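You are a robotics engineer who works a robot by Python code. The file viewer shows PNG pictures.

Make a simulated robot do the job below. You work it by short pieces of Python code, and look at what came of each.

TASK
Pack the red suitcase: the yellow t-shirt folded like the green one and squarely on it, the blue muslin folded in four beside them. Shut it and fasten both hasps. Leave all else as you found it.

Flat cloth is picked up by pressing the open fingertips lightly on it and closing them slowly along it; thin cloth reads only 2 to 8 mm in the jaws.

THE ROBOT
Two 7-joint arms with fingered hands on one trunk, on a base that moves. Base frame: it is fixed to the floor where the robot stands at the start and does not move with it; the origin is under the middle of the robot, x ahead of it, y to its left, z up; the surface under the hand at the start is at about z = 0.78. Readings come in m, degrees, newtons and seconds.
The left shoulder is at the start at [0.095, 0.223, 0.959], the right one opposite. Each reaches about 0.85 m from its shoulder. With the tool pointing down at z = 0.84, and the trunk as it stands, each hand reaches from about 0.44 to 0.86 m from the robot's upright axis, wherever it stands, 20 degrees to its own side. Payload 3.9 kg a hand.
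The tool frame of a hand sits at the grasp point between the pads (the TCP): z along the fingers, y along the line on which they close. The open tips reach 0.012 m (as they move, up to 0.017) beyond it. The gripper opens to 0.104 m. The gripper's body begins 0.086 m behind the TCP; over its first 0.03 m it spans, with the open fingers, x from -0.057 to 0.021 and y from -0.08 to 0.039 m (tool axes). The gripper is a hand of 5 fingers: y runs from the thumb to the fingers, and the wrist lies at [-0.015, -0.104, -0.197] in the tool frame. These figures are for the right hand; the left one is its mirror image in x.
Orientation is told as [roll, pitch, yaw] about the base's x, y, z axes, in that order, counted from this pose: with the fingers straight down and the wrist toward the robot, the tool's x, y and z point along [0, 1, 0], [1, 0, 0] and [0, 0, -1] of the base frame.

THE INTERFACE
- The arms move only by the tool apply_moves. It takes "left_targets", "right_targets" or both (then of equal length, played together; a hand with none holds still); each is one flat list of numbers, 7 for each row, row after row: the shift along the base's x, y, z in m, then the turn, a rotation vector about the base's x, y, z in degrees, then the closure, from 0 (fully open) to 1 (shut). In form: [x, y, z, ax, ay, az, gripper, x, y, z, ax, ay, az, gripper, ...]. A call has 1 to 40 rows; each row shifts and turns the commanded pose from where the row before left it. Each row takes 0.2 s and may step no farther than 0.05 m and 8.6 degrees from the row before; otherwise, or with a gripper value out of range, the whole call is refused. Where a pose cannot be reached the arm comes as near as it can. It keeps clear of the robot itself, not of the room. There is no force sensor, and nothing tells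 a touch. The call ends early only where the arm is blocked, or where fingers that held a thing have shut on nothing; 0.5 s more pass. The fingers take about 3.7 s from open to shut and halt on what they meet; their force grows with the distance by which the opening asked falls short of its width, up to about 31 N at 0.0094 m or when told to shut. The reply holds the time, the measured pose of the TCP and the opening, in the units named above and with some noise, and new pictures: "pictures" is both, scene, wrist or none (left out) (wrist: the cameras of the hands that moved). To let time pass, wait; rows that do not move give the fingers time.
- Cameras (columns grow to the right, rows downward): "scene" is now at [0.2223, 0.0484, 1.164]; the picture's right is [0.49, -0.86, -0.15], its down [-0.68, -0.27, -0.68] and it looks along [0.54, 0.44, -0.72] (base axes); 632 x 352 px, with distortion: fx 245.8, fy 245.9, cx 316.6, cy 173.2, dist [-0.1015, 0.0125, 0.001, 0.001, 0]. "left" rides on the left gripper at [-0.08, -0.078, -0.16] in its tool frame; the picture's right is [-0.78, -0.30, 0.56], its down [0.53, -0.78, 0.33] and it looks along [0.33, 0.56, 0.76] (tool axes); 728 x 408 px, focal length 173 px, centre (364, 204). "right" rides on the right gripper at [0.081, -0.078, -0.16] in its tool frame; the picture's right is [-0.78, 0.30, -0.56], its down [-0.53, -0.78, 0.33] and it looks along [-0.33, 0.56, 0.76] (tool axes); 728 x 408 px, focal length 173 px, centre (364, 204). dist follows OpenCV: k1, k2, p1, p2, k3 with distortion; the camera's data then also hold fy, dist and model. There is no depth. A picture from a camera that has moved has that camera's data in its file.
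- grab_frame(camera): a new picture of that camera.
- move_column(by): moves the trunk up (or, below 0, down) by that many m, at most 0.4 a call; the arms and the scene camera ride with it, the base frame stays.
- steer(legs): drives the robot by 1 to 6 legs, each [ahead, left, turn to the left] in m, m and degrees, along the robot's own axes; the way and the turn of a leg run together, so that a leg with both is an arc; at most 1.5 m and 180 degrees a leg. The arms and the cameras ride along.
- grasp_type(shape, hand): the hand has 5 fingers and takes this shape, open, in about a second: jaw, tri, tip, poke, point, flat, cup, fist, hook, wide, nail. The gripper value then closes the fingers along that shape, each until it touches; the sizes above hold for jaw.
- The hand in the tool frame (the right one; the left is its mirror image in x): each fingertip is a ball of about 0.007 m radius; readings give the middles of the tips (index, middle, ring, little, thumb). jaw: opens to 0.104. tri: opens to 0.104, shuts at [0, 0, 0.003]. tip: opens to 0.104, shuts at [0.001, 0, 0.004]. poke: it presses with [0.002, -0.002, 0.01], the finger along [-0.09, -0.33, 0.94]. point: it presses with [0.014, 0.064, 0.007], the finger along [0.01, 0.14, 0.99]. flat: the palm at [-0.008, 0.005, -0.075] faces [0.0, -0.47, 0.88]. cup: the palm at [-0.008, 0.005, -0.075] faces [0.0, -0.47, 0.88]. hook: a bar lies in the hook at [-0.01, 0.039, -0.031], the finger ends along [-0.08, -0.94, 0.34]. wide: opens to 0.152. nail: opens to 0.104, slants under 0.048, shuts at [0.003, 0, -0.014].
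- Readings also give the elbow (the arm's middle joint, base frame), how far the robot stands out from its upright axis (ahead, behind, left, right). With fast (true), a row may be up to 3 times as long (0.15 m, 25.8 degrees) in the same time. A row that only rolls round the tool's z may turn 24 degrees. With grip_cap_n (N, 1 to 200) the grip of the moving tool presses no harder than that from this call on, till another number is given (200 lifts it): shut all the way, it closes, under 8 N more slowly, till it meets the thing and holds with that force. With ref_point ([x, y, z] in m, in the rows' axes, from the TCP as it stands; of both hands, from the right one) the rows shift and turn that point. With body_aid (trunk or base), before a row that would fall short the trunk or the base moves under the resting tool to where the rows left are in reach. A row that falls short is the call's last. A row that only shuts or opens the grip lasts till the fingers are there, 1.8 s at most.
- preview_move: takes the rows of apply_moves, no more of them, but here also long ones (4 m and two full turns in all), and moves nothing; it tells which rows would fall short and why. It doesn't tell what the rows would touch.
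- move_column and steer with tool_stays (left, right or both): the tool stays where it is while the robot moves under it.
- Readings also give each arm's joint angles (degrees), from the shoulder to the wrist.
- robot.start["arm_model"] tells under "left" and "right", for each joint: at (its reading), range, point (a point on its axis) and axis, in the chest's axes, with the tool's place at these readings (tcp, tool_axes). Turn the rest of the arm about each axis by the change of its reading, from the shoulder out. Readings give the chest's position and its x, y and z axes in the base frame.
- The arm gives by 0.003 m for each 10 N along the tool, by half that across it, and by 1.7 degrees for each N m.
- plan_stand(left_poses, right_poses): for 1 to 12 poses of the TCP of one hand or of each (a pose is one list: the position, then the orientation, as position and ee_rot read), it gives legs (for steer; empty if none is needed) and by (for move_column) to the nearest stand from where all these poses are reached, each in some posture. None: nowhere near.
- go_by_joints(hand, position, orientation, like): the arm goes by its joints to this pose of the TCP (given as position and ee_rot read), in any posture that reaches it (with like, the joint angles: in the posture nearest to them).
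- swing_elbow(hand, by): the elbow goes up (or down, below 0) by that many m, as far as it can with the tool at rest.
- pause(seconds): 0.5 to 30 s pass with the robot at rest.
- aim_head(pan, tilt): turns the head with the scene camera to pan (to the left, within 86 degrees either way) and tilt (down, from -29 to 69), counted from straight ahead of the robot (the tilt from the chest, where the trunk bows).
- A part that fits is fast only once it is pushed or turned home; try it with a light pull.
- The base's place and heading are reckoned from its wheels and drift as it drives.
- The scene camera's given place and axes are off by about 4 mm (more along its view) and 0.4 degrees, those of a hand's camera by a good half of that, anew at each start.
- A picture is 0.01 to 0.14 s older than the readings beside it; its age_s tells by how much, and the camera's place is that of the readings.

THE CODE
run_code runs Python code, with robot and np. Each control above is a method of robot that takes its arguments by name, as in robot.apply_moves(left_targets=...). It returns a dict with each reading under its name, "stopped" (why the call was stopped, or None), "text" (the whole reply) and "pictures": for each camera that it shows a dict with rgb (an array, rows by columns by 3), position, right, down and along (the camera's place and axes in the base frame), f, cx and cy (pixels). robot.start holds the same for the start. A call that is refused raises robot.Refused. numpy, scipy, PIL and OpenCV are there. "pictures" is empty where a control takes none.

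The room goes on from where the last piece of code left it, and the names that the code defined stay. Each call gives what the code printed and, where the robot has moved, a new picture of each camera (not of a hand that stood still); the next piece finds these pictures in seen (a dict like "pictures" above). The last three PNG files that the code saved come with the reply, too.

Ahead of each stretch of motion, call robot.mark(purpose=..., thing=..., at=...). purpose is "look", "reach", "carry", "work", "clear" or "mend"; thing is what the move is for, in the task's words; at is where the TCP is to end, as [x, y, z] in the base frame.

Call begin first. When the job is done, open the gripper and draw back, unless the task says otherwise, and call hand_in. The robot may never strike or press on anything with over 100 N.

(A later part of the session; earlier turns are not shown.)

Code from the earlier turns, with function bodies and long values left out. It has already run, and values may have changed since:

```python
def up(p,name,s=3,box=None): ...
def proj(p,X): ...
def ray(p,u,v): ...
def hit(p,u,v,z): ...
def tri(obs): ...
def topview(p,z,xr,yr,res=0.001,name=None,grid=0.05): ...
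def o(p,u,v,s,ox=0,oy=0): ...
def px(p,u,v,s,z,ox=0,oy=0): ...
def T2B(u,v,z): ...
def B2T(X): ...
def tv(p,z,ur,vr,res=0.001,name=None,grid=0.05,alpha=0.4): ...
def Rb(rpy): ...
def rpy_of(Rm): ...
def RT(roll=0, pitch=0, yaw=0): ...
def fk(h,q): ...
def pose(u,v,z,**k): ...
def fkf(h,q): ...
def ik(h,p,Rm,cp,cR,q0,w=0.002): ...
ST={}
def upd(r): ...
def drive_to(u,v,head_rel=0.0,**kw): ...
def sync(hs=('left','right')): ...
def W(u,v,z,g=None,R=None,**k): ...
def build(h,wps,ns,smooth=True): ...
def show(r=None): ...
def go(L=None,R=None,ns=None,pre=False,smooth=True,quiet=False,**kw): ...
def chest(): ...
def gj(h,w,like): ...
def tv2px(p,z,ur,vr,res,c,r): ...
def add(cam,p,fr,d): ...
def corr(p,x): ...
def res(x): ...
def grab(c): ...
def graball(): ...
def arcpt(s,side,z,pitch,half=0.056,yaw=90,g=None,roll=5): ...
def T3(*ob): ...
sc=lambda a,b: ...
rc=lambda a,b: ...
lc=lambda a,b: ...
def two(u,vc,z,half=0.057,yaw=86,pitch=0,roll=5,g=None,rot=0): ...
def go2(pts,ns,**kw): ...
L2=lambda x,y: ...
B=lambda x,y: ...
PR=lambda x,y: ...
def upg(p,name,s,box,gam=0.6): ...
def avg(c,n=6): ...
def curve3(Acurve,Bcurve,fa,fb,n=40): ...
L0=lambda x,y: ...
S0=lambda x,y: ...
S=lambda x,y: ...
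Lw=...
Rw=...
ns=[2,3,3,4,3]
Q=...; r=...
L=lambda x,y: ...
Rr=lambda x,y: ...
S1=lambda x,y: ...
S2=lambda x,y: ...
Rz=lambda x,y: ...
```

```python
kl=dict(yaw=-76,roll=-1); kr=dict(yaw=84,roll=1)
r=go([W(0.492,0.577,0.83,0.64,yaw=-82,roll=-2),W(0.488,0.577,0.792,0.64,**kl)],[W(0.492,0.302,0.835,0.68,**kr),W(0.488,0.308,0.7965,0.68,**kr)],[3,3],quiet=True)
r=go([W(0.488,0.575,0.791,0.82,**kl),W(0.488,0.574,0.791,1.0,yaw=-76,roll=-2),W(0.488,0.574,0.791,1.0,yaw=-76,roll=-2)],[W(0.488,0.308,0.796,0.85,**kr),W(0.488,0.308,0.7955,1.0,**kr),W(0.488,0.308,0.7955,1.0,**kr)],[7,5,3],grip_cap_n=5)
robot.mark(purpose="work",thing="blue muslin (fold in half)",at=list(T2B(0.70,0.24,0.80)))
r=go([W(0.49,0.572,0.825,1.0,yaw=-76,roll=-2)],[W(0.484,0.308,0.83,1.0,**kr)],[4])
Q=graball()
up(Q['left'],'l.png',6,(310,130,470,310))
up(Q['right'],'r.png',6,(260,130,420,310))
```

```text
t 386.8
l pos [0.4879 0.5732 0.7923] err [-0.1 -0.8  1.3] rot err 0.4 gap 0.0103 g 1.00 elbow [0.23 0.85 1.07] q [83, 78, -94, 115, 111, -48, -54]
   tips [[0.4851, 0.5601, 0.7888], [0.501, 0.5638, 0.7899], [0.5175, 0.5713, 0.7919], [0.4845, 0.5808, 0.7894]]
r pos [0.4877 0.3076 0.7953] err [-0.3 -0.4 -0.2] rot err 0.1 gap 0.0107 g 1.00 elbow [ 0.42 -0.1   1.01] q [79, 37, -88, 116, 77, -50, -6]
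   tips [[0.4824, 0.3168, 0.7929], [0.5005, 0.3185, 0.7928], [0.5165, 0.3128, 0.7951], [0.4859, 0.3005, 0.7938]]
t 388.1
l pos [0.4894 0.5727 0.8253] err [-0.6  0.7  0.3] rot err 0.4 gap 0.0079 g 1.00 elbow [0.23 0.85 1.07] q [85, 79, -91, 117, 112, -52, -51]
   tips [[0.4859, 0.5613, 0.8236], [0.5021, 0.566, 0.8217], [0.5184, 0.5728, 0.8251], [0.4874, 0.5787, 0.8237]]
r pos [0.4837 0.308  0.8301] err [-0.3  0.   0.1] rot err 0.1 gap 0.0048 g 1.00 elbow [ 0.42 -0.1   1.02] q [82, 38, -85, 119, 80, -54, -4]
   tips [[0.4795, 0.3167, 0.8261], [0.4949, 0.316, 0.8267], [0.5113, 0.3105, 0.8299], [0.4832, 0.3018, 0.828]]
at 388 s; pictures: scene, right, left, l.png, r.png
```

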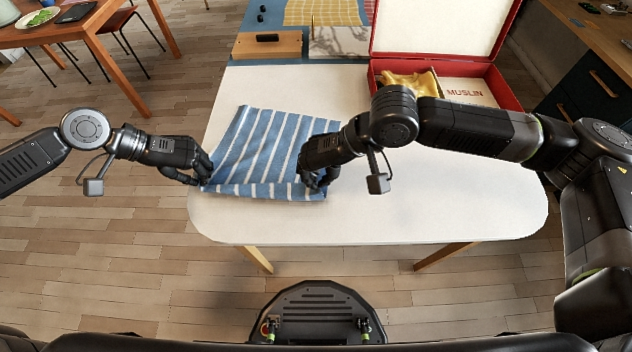

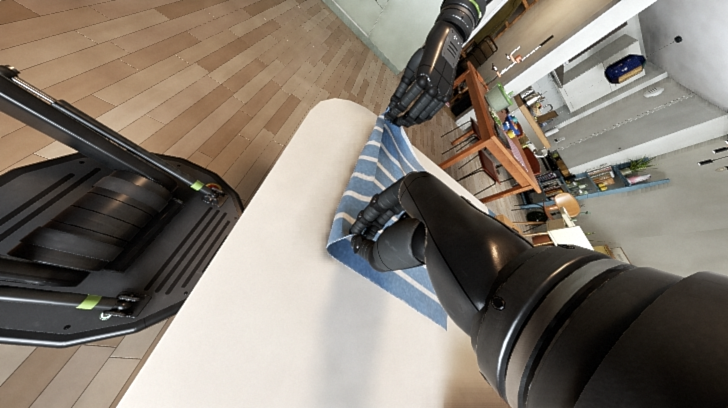

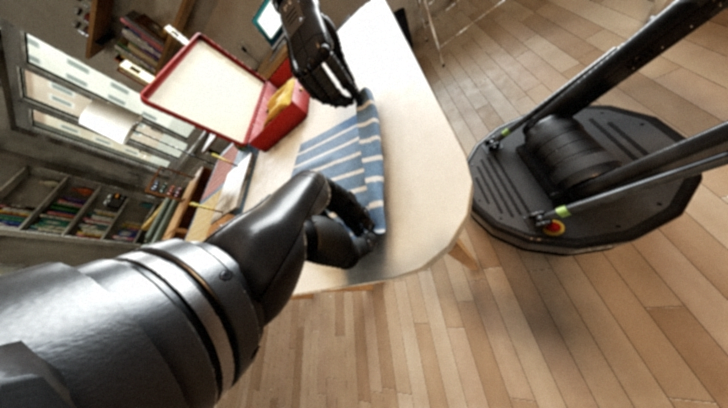

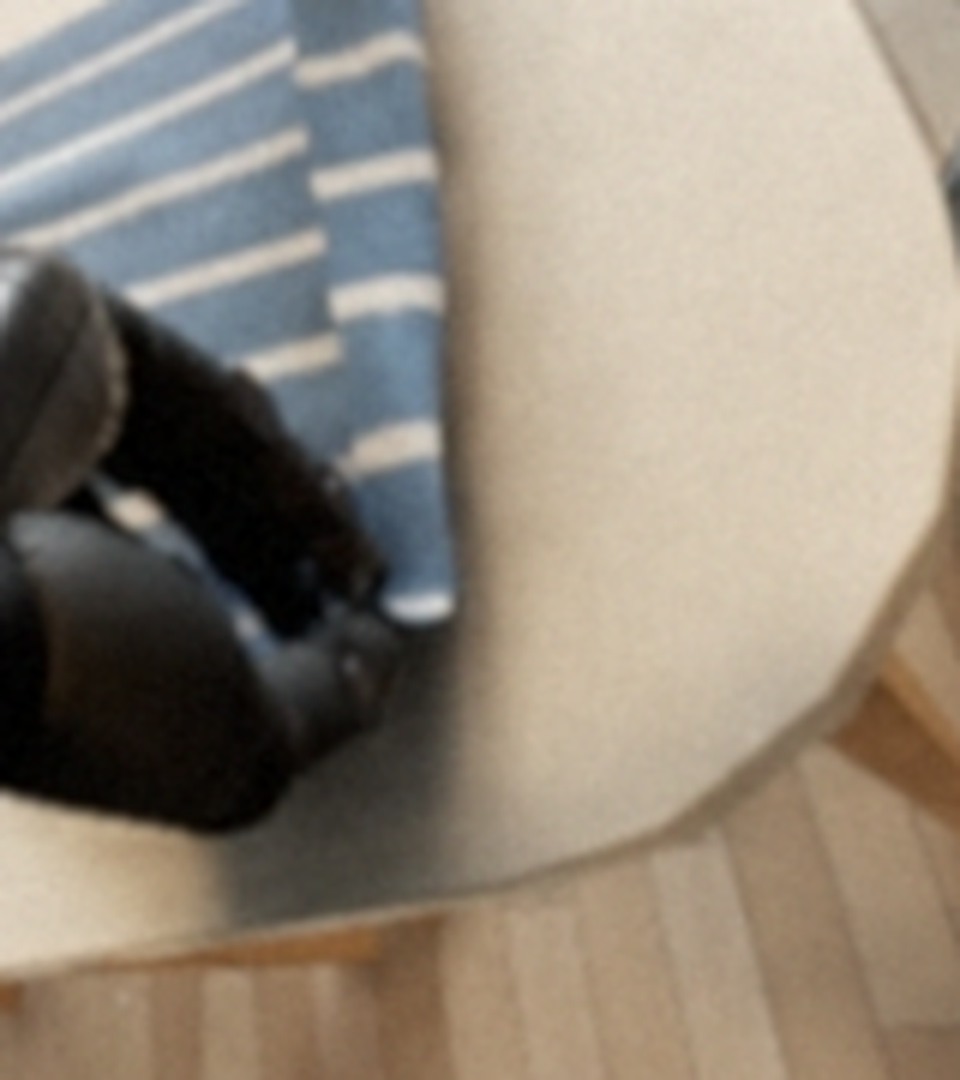

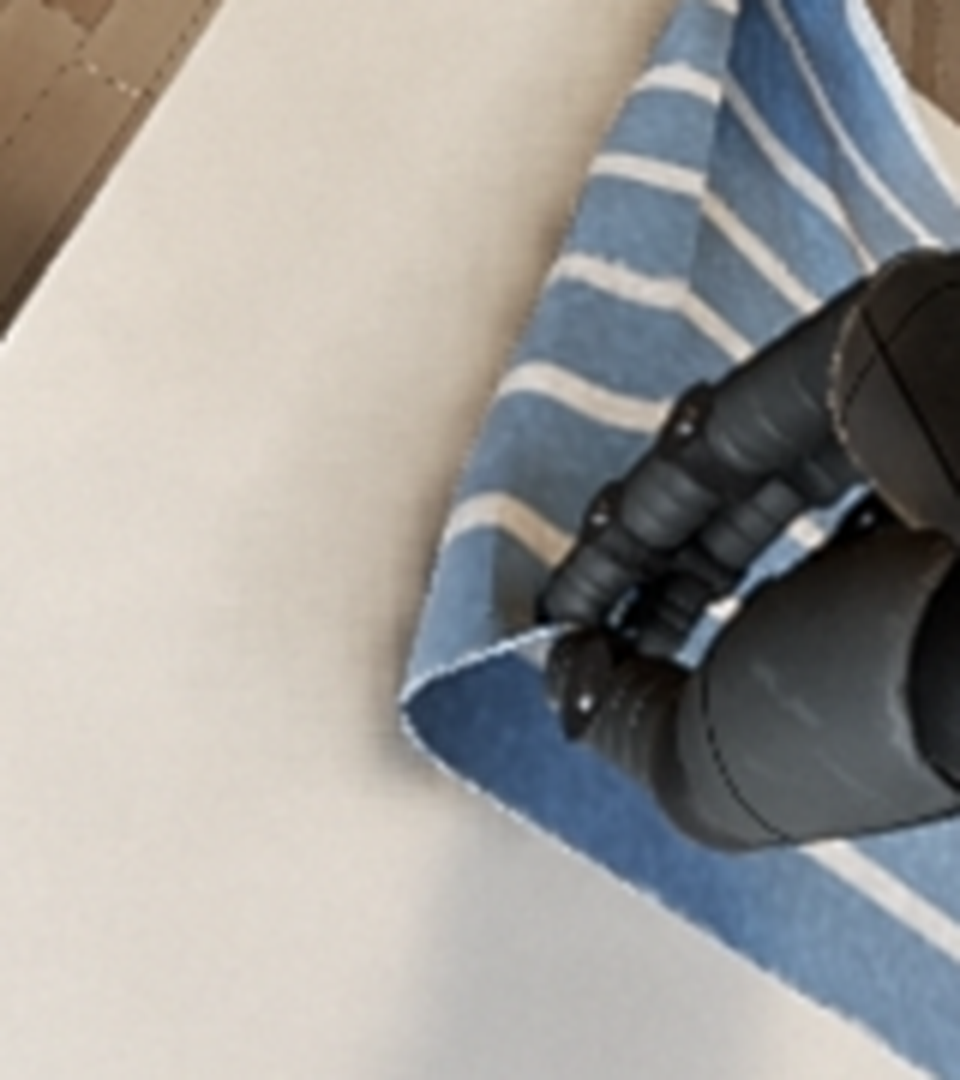

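```python
Q=graball()
show()
tv(Q['scene'],0.783,(0.40,0.90),(0.10,0.66),0.0007,'tv.png',0.05)
up(Q['left'],'l.png',2,None)
up(Q['right'],'r.png',2,None)
```

```text
l pos [0.4894 0.5727 0.8253] err [-0.6  0.7  0.3] rot err 0.4 gap 0.0079 g 1.00 elbow [0.23 0.85 1.07] q [85, 79, -91, 117, 112, -52, -51]
   tips [[0.4859, 0.5613, 0.8236], [0.5021, 0.566, 0.8217], [0.5184, 0.5728, 0.8251], [0.4874, 0.5787, 0.8237]]
r pos [0.4837 0.308  0.8301] err [-0.3  0.   0.1] rot err 0.1 gap 0.0048 g 1.00 elbow [ 0.42 -0.1   1.02] q [82, 38, -85, 119, 80, -54, -4]
   tips [[0.4795, 0.3167, 0.8261], [0.4949, 0.316, 0.8267], [0.5113, 0.3105, 0.8299], [0.4832, 0.3018, 0.828]]
at 388 s; pictures: tv.png, l.png, r.png
```

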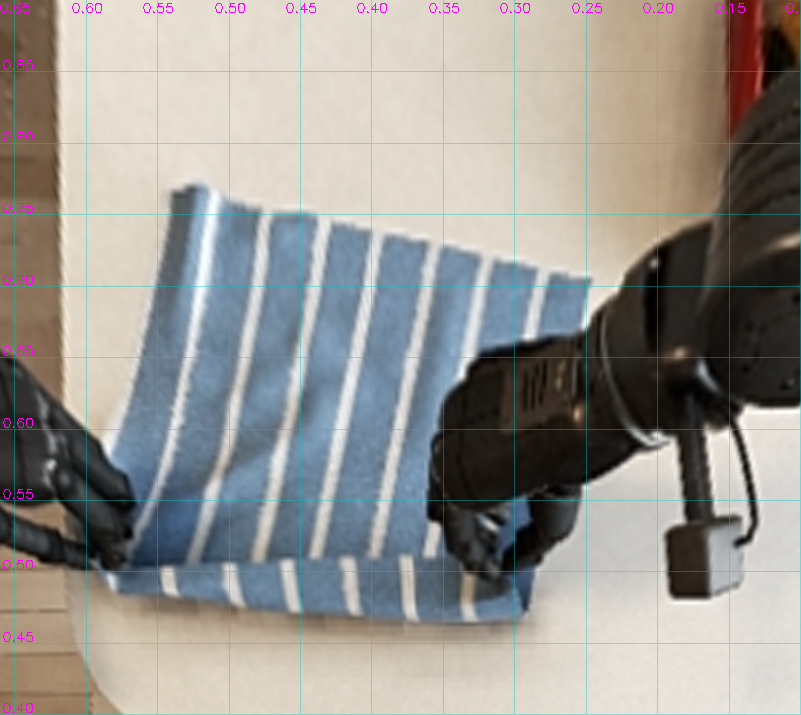

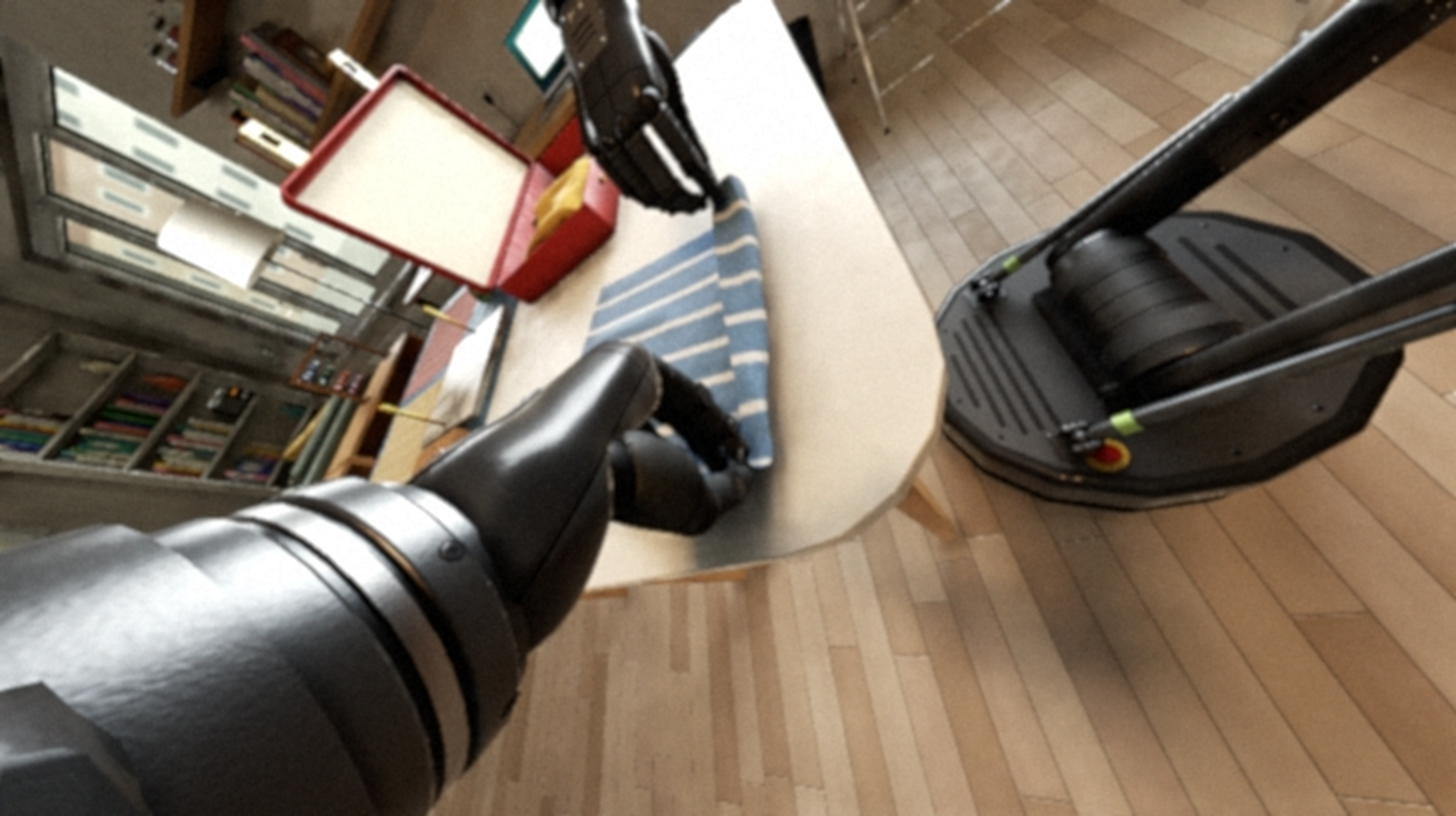

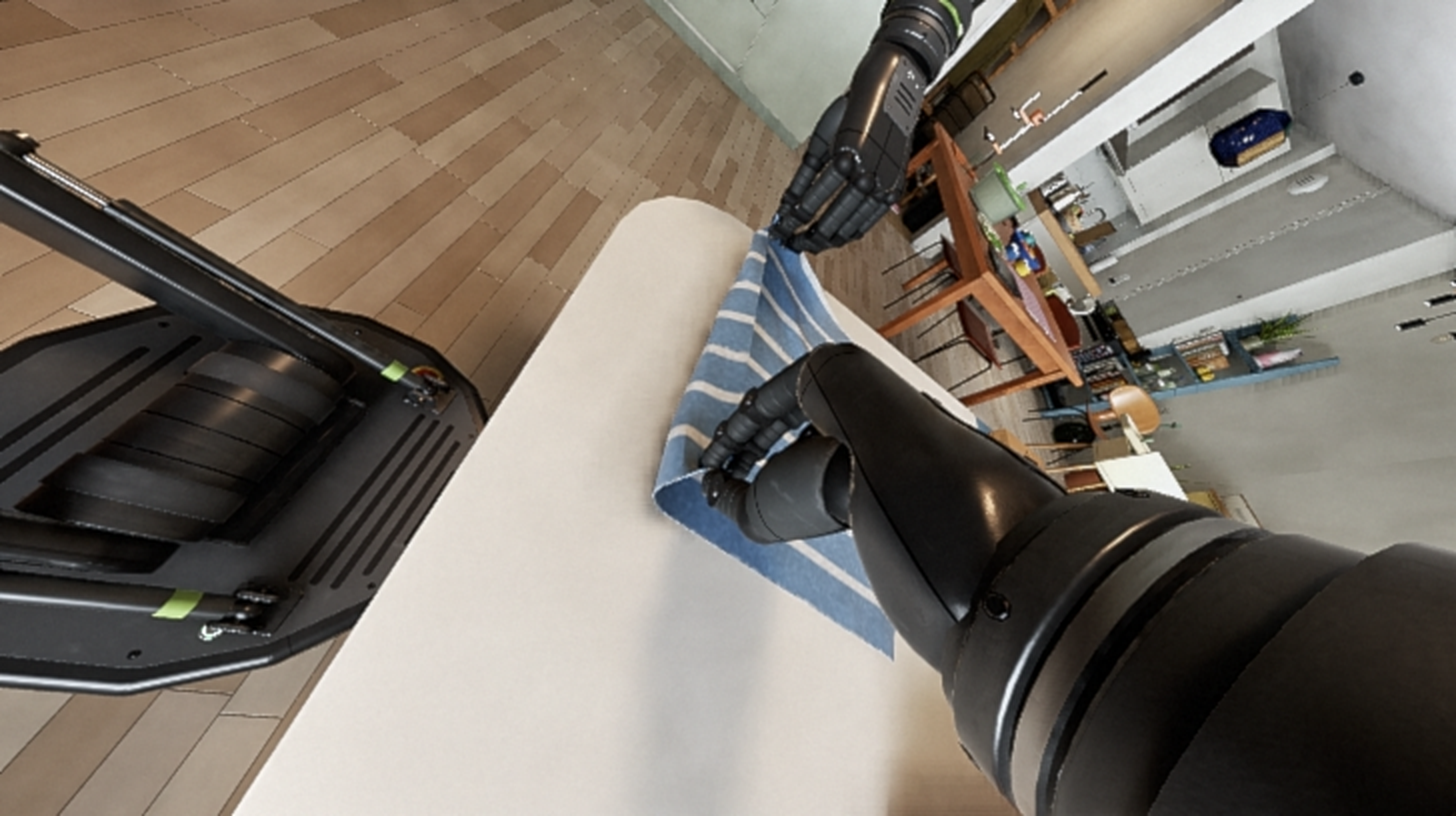

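```python
import time
ps=avg('scene')
up(ps,'s.png',2.3,None)
up(ps,'s2.png',5,(150,110,450,300))
print(ST['robot x, y, heading'], B2T(ps['position']))
```

```text
[0.012, 0.3258, 17.7] [0.23318038 0.30987022 1.28449313]
at 388 s; pictures: s.png, s2.png
```

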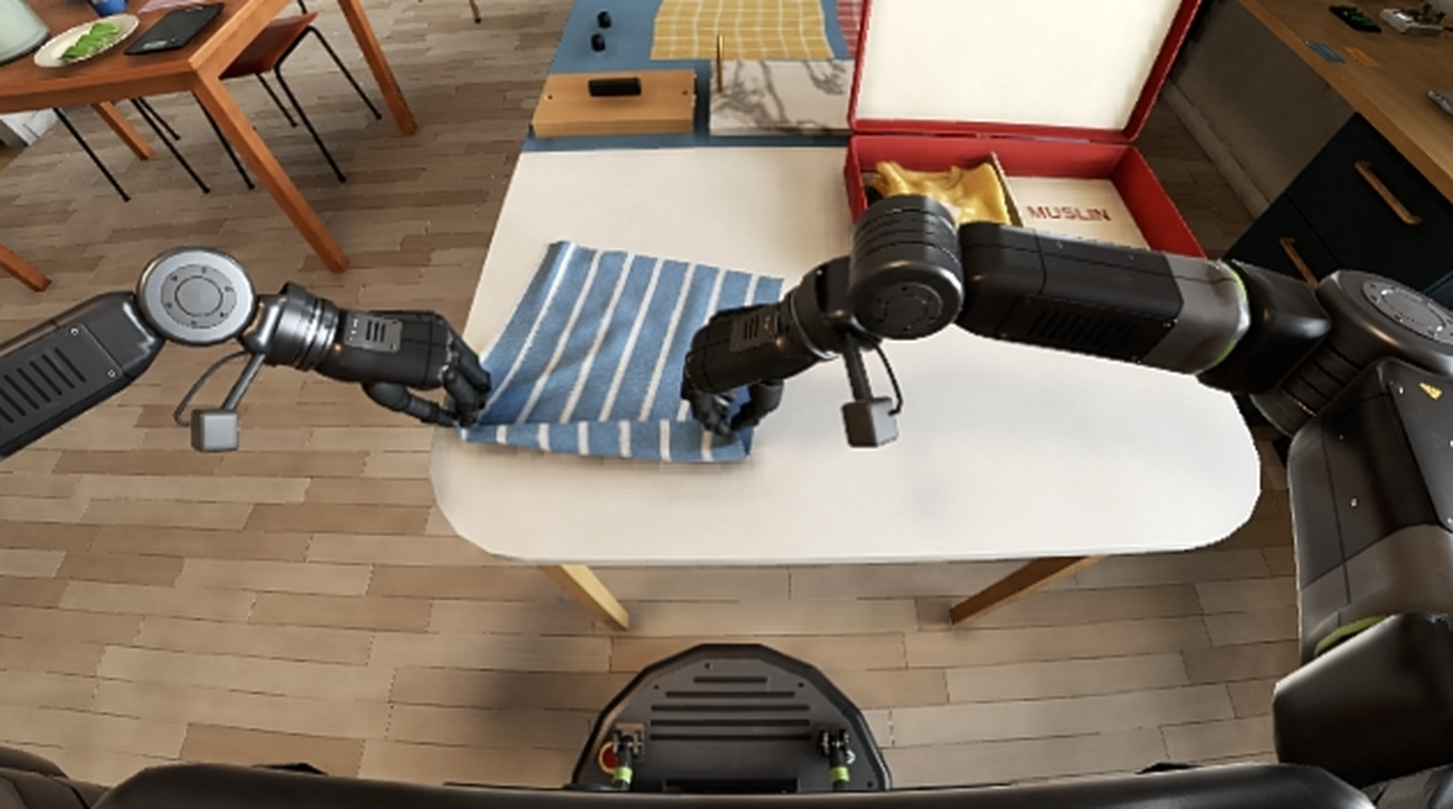

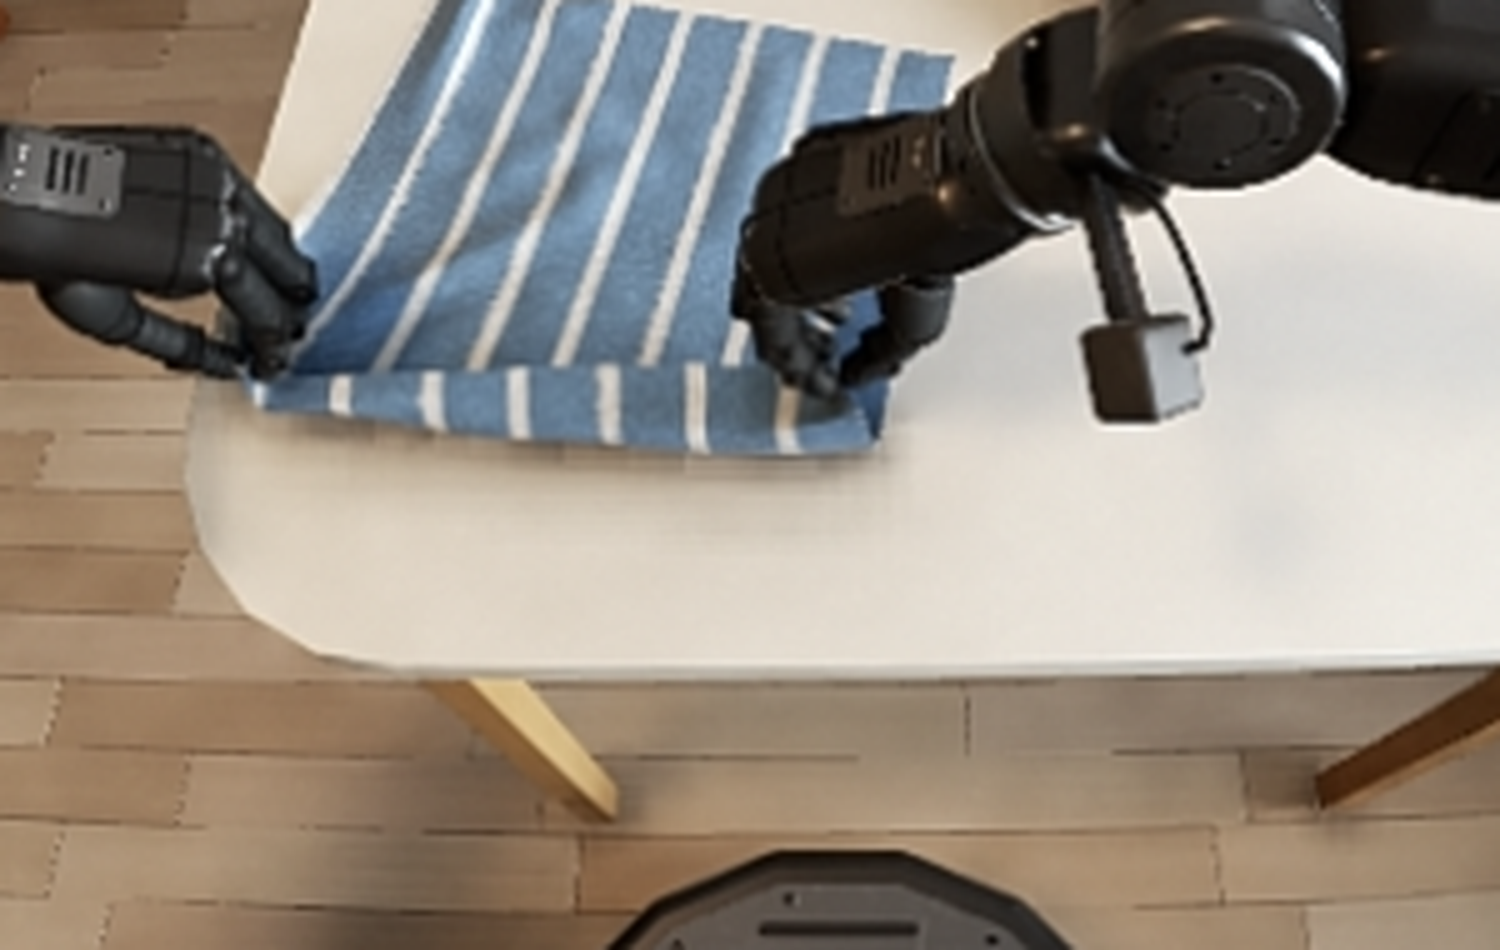

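```python
pl=avg('left'); pr=avg('right')
upg(pl,'l.png',7,(290,70,420,280),0.7)
upg(pr,'r.png',6,(300,90,470,340),0.7)
upg(ps,'s2.png',10,(180,90,300,210),0.8)
```

```text
at 388 s; pictures: l.png, r.png, s2.png
```

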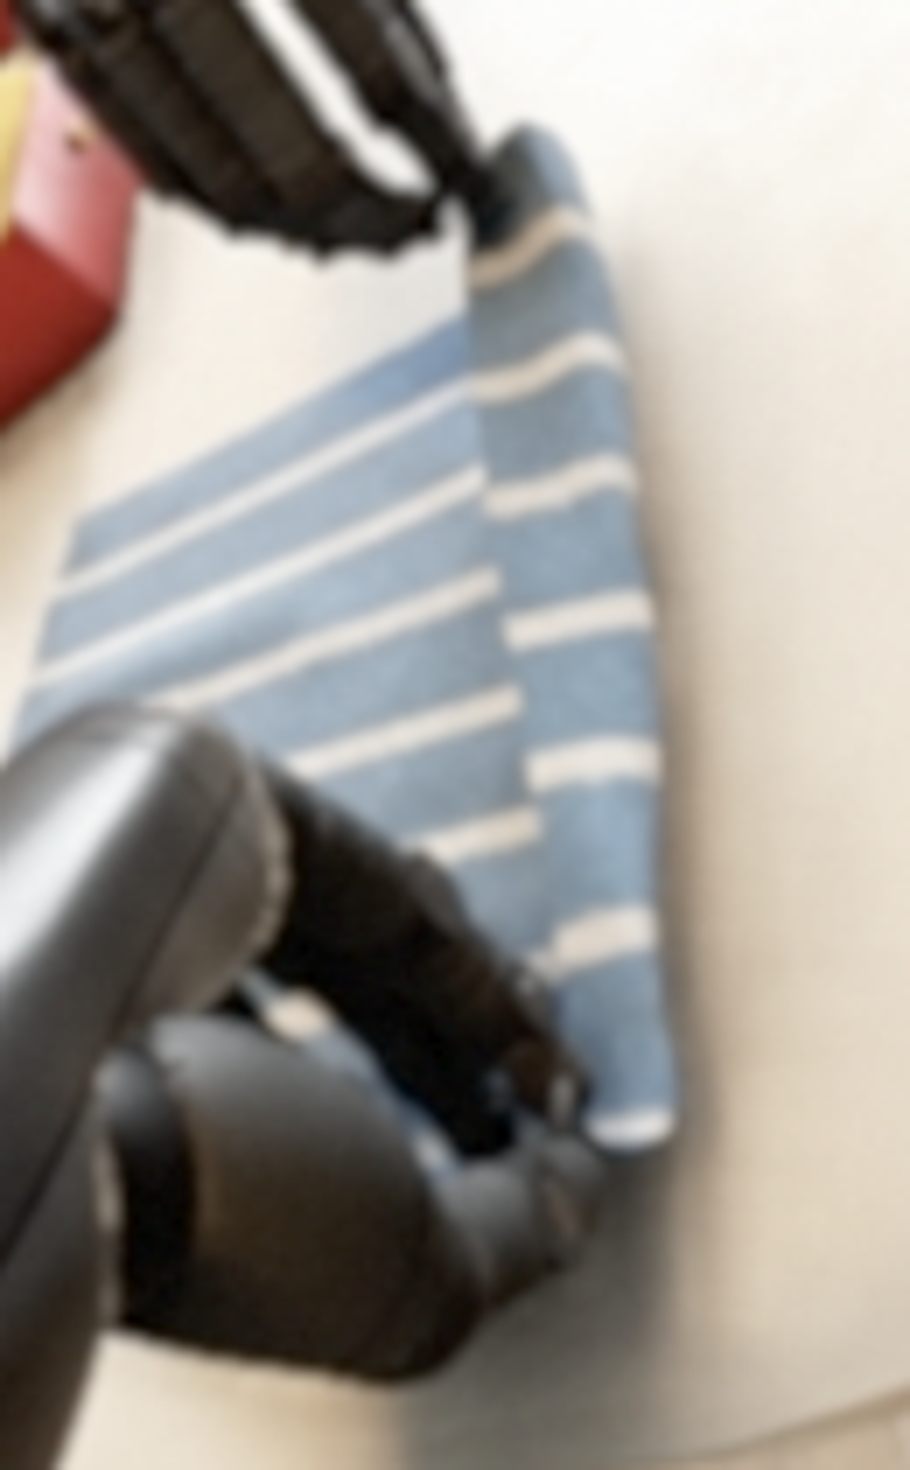

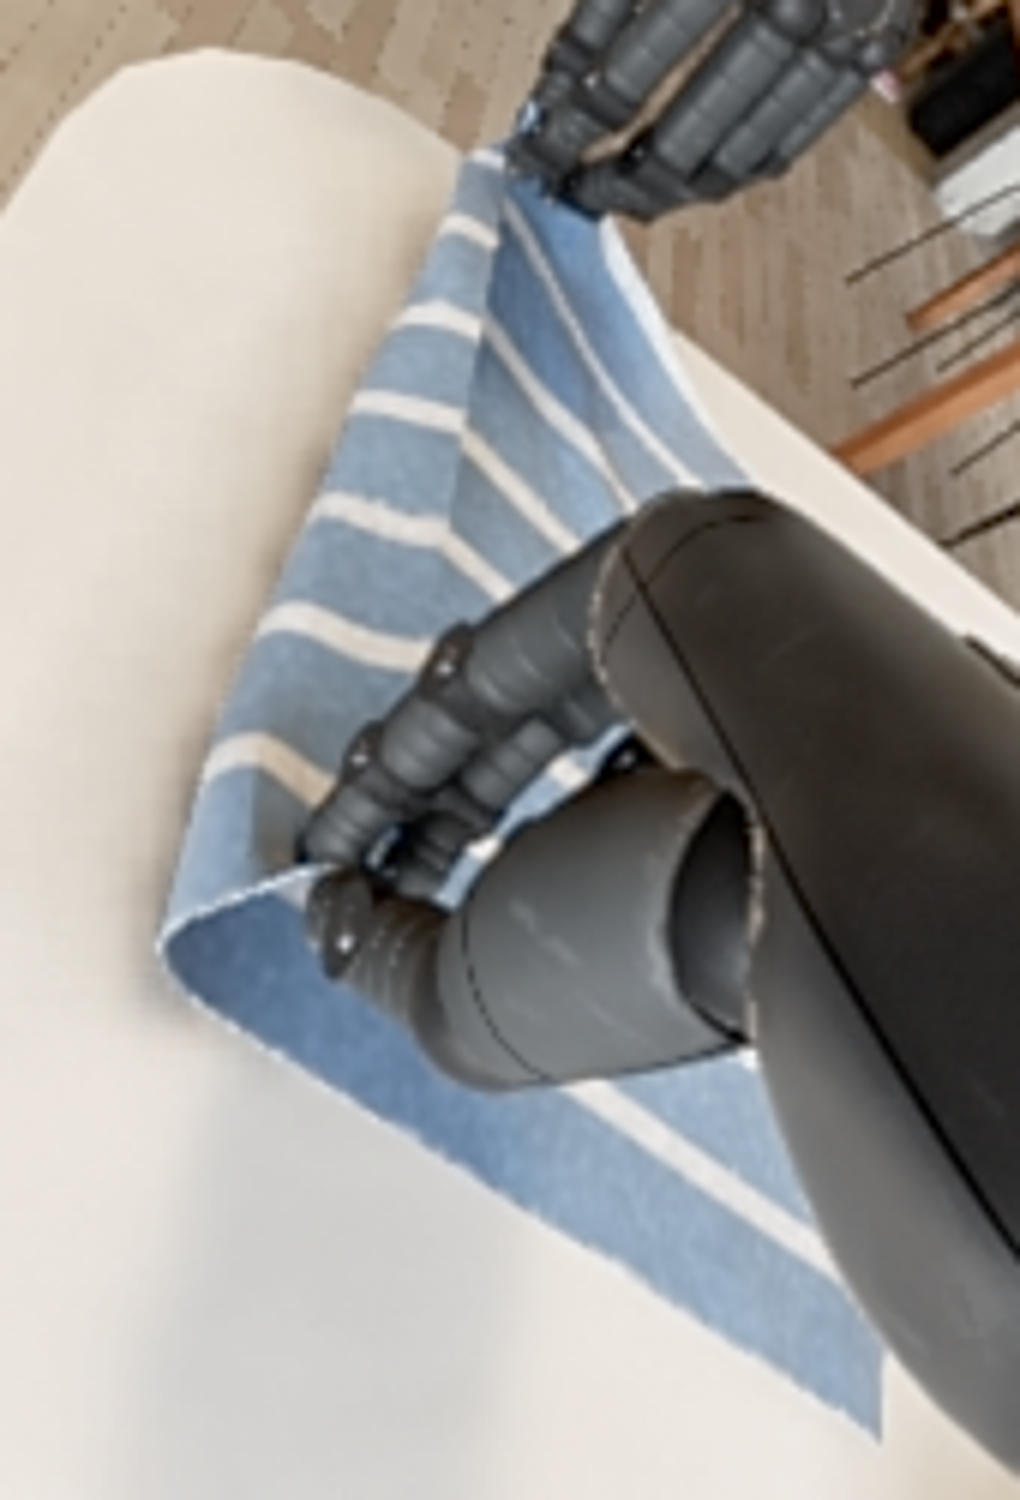

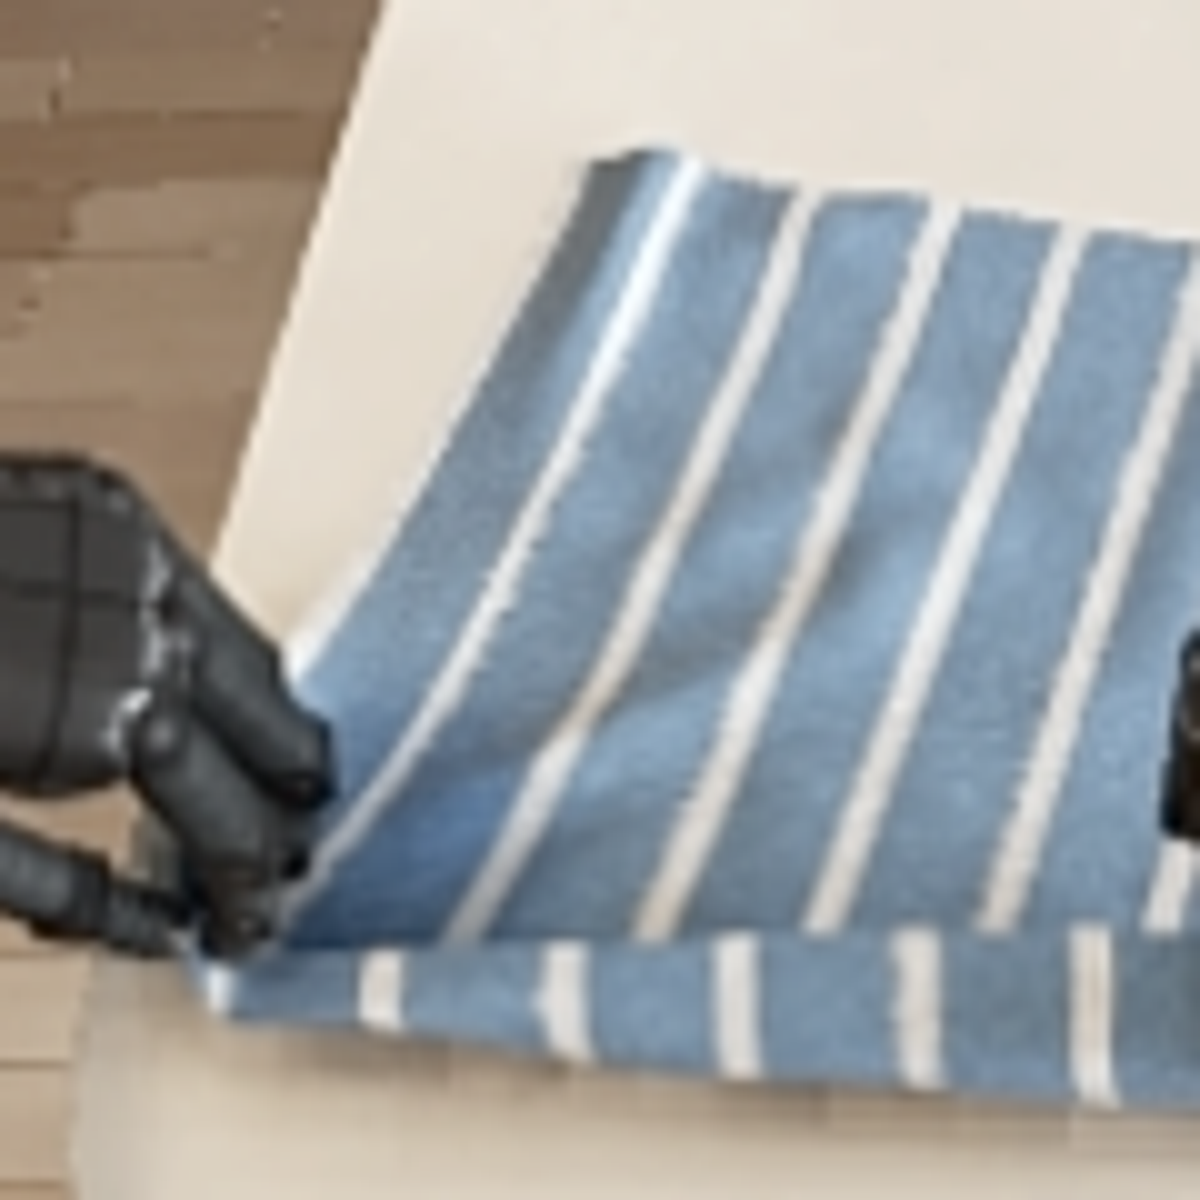

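```python
robot.mark(purpose='work',thing='blue muslin: fold in half',at=list(T2B(0.72,0.39,0.80)))
L=[W(0.555,0.560,0.868,yaw=-79,roll=-2),W(0.635,0.543,0.872,yaw=-82,roll=-3),W(0.705,0.528,0.832,yaw=-85,roll=-4)]
Rr=[W(0.535,0.297,0.868,yaw=82,roll=2),W(0.603,0.283,0.872,yaw=80,roll=3),W(0.665,0.269,0.832,yaw=78,roll=4)]
r=go(L,Rr,[5,5,6],pre=True)
if 'every row' in r['text']:
    go(L,Rr,[5,5,6],grip_cap_n=5)
    Q=graball()
    tv(Q['scene'],0.783,(0.45,0.90),(0.10,0.66),0.0007,'tv.png',0.05)
    up(Q['left'],'l.png',3,(200,60,520,330))
    up(Q['right'],'r.png',3,(220,60,540,380))
```

```text
left rows 16 max step 0.017 m 0.6 deg
right rows 16 max step 0.015 m 0.4 deg
every row is in reach
left fingertips at the last pose, as now bent (base frame): [[0.512, 0.703, 0.829], [0.527, 0.71, 0.829], [0.541, 0.72, 0.833], [0.556, 0.725, 0.845], [0.511, 0.721, 0.83]]
right fingertips at the last pose, as now bent (base frame): [[0.546, 0.464, 0.828], [0.563, 0.467, 0.829], [0.58, 0.463, 0.832], [0.595, 0.466, 0.844], [0.552, 0.451, 0.829]]
t 392.4
l pos [0.7048 0.5279 0.8322] err [-0.2 -0.1  0.2] rot err 0.5 gap 0.0062 g 1.00 elbow [0.42 0.72 1.05] q [89, 39, -87, 58, 125, -70, -75]
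   tips [[0.6996, 0.5171, 0.8309], [0.7163, 0.5195, 0.8286], [0.733, 0.5257, 0.8324], [0.7042, 0.5339, 0.83]]
r pos [0.6649 0.2691 0.8319] err [-0.1  0.1 -0.1] rot err 0.3 gap 0.0043 g 1.00 elbow [ 0.44 -0.06  1.02] q [82, 30, -78, 80, 100, -58, -36]
   tips [[0.6616, 0.2783, 0.8283], [0.6776, 0.2758, 0.8282], [0.6926, 0.2671, 0.8318], [0.6637, 0.2631, 0.8295]]
at 392 s; pictures: scene, right, left, tv.png, l.png, r.png
```

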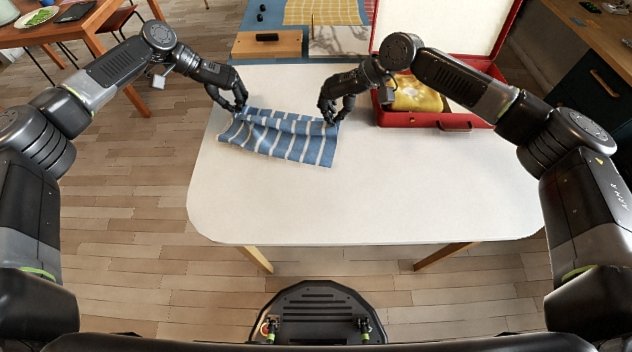

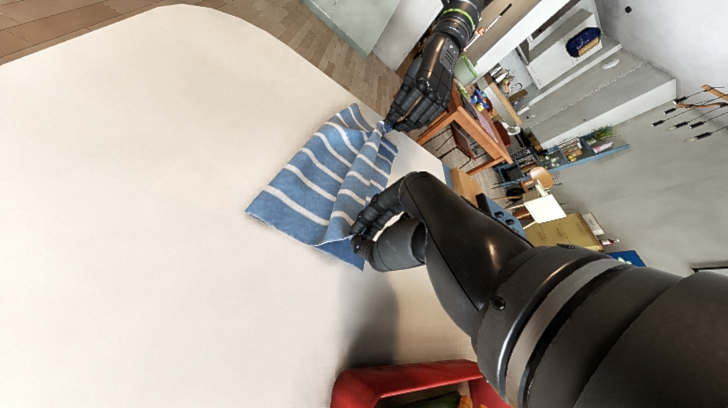

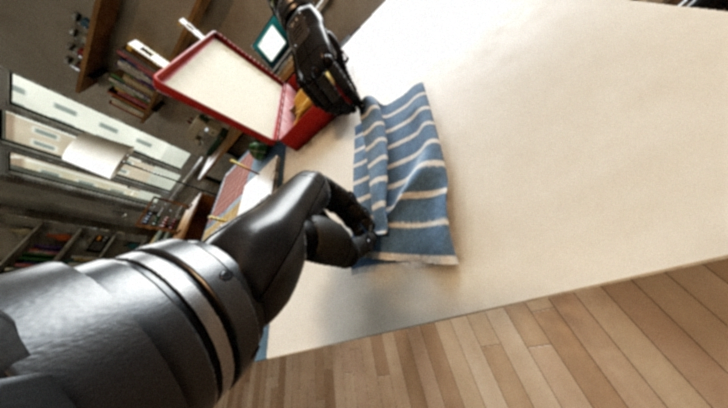

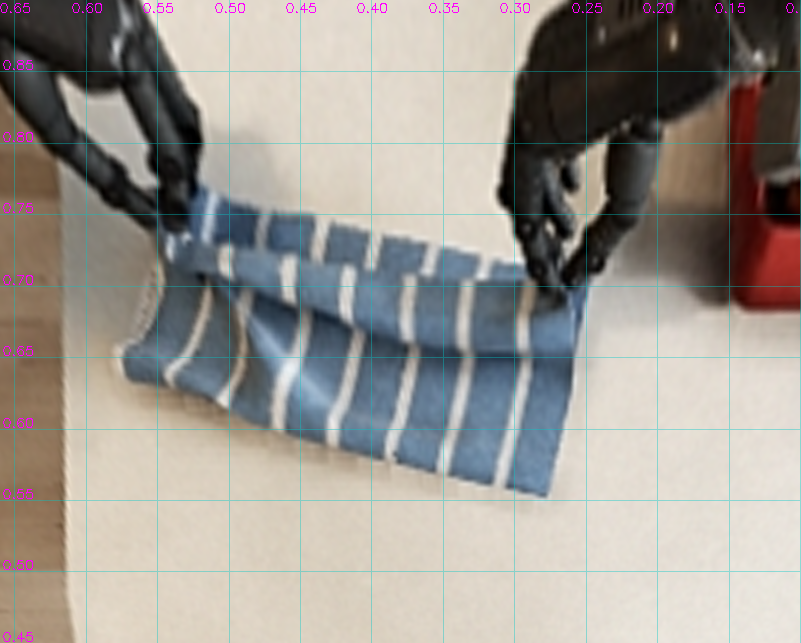

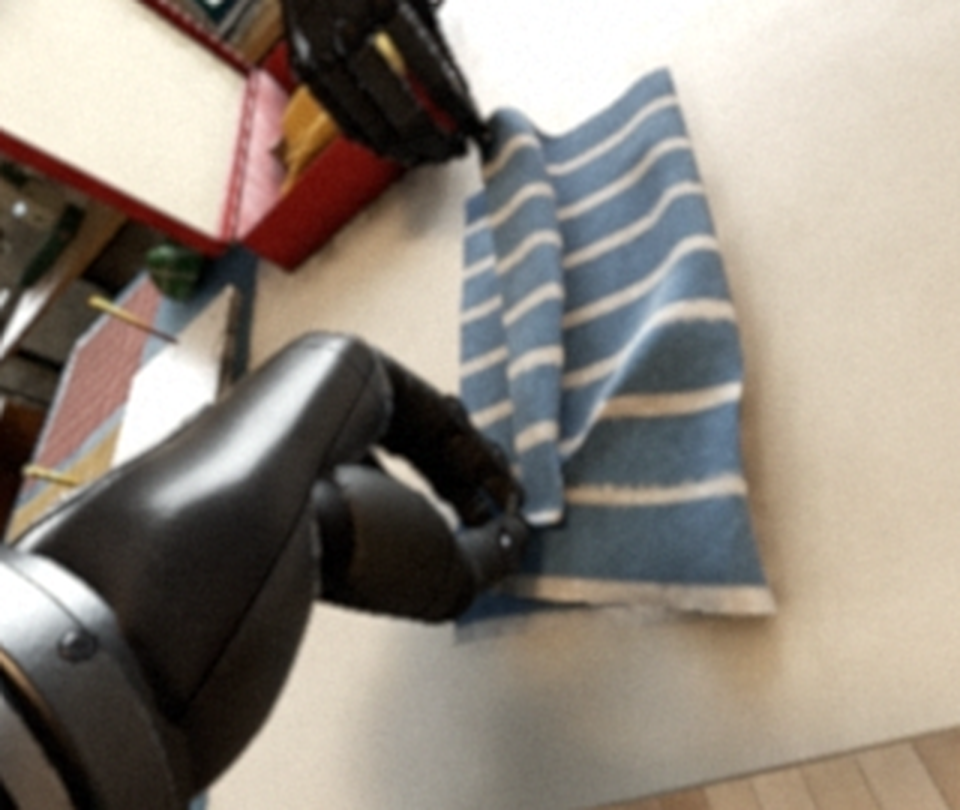

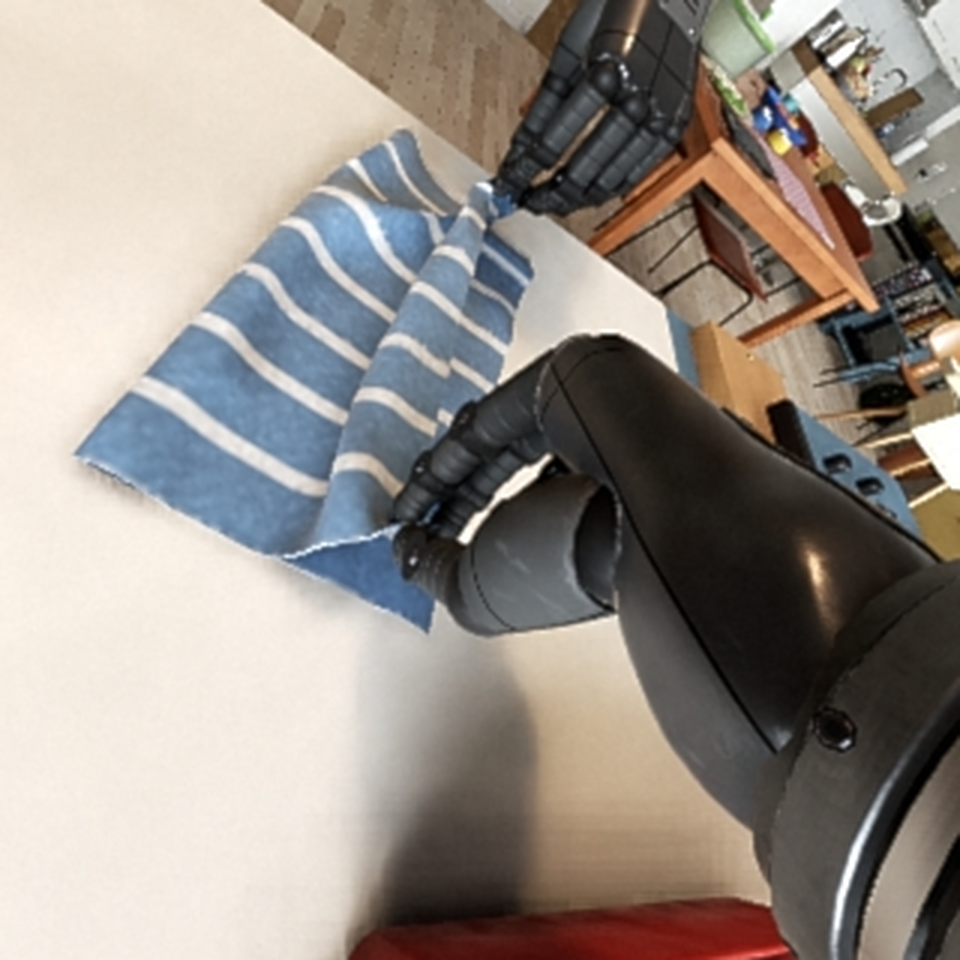

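```python
ps=avg('scene'); pl=avg('left'); pr=avg('right')
upg(ps,'s2.png',10,(205,85,345,175),0.8)
upg(pl,'l.png',9,(335,180,475,290),0.7)
upg(pr,'r.png',10,(310,90,430,200),0.7)
```

```text
at 392 s; pictures: s2.png, l.png, r.png
```

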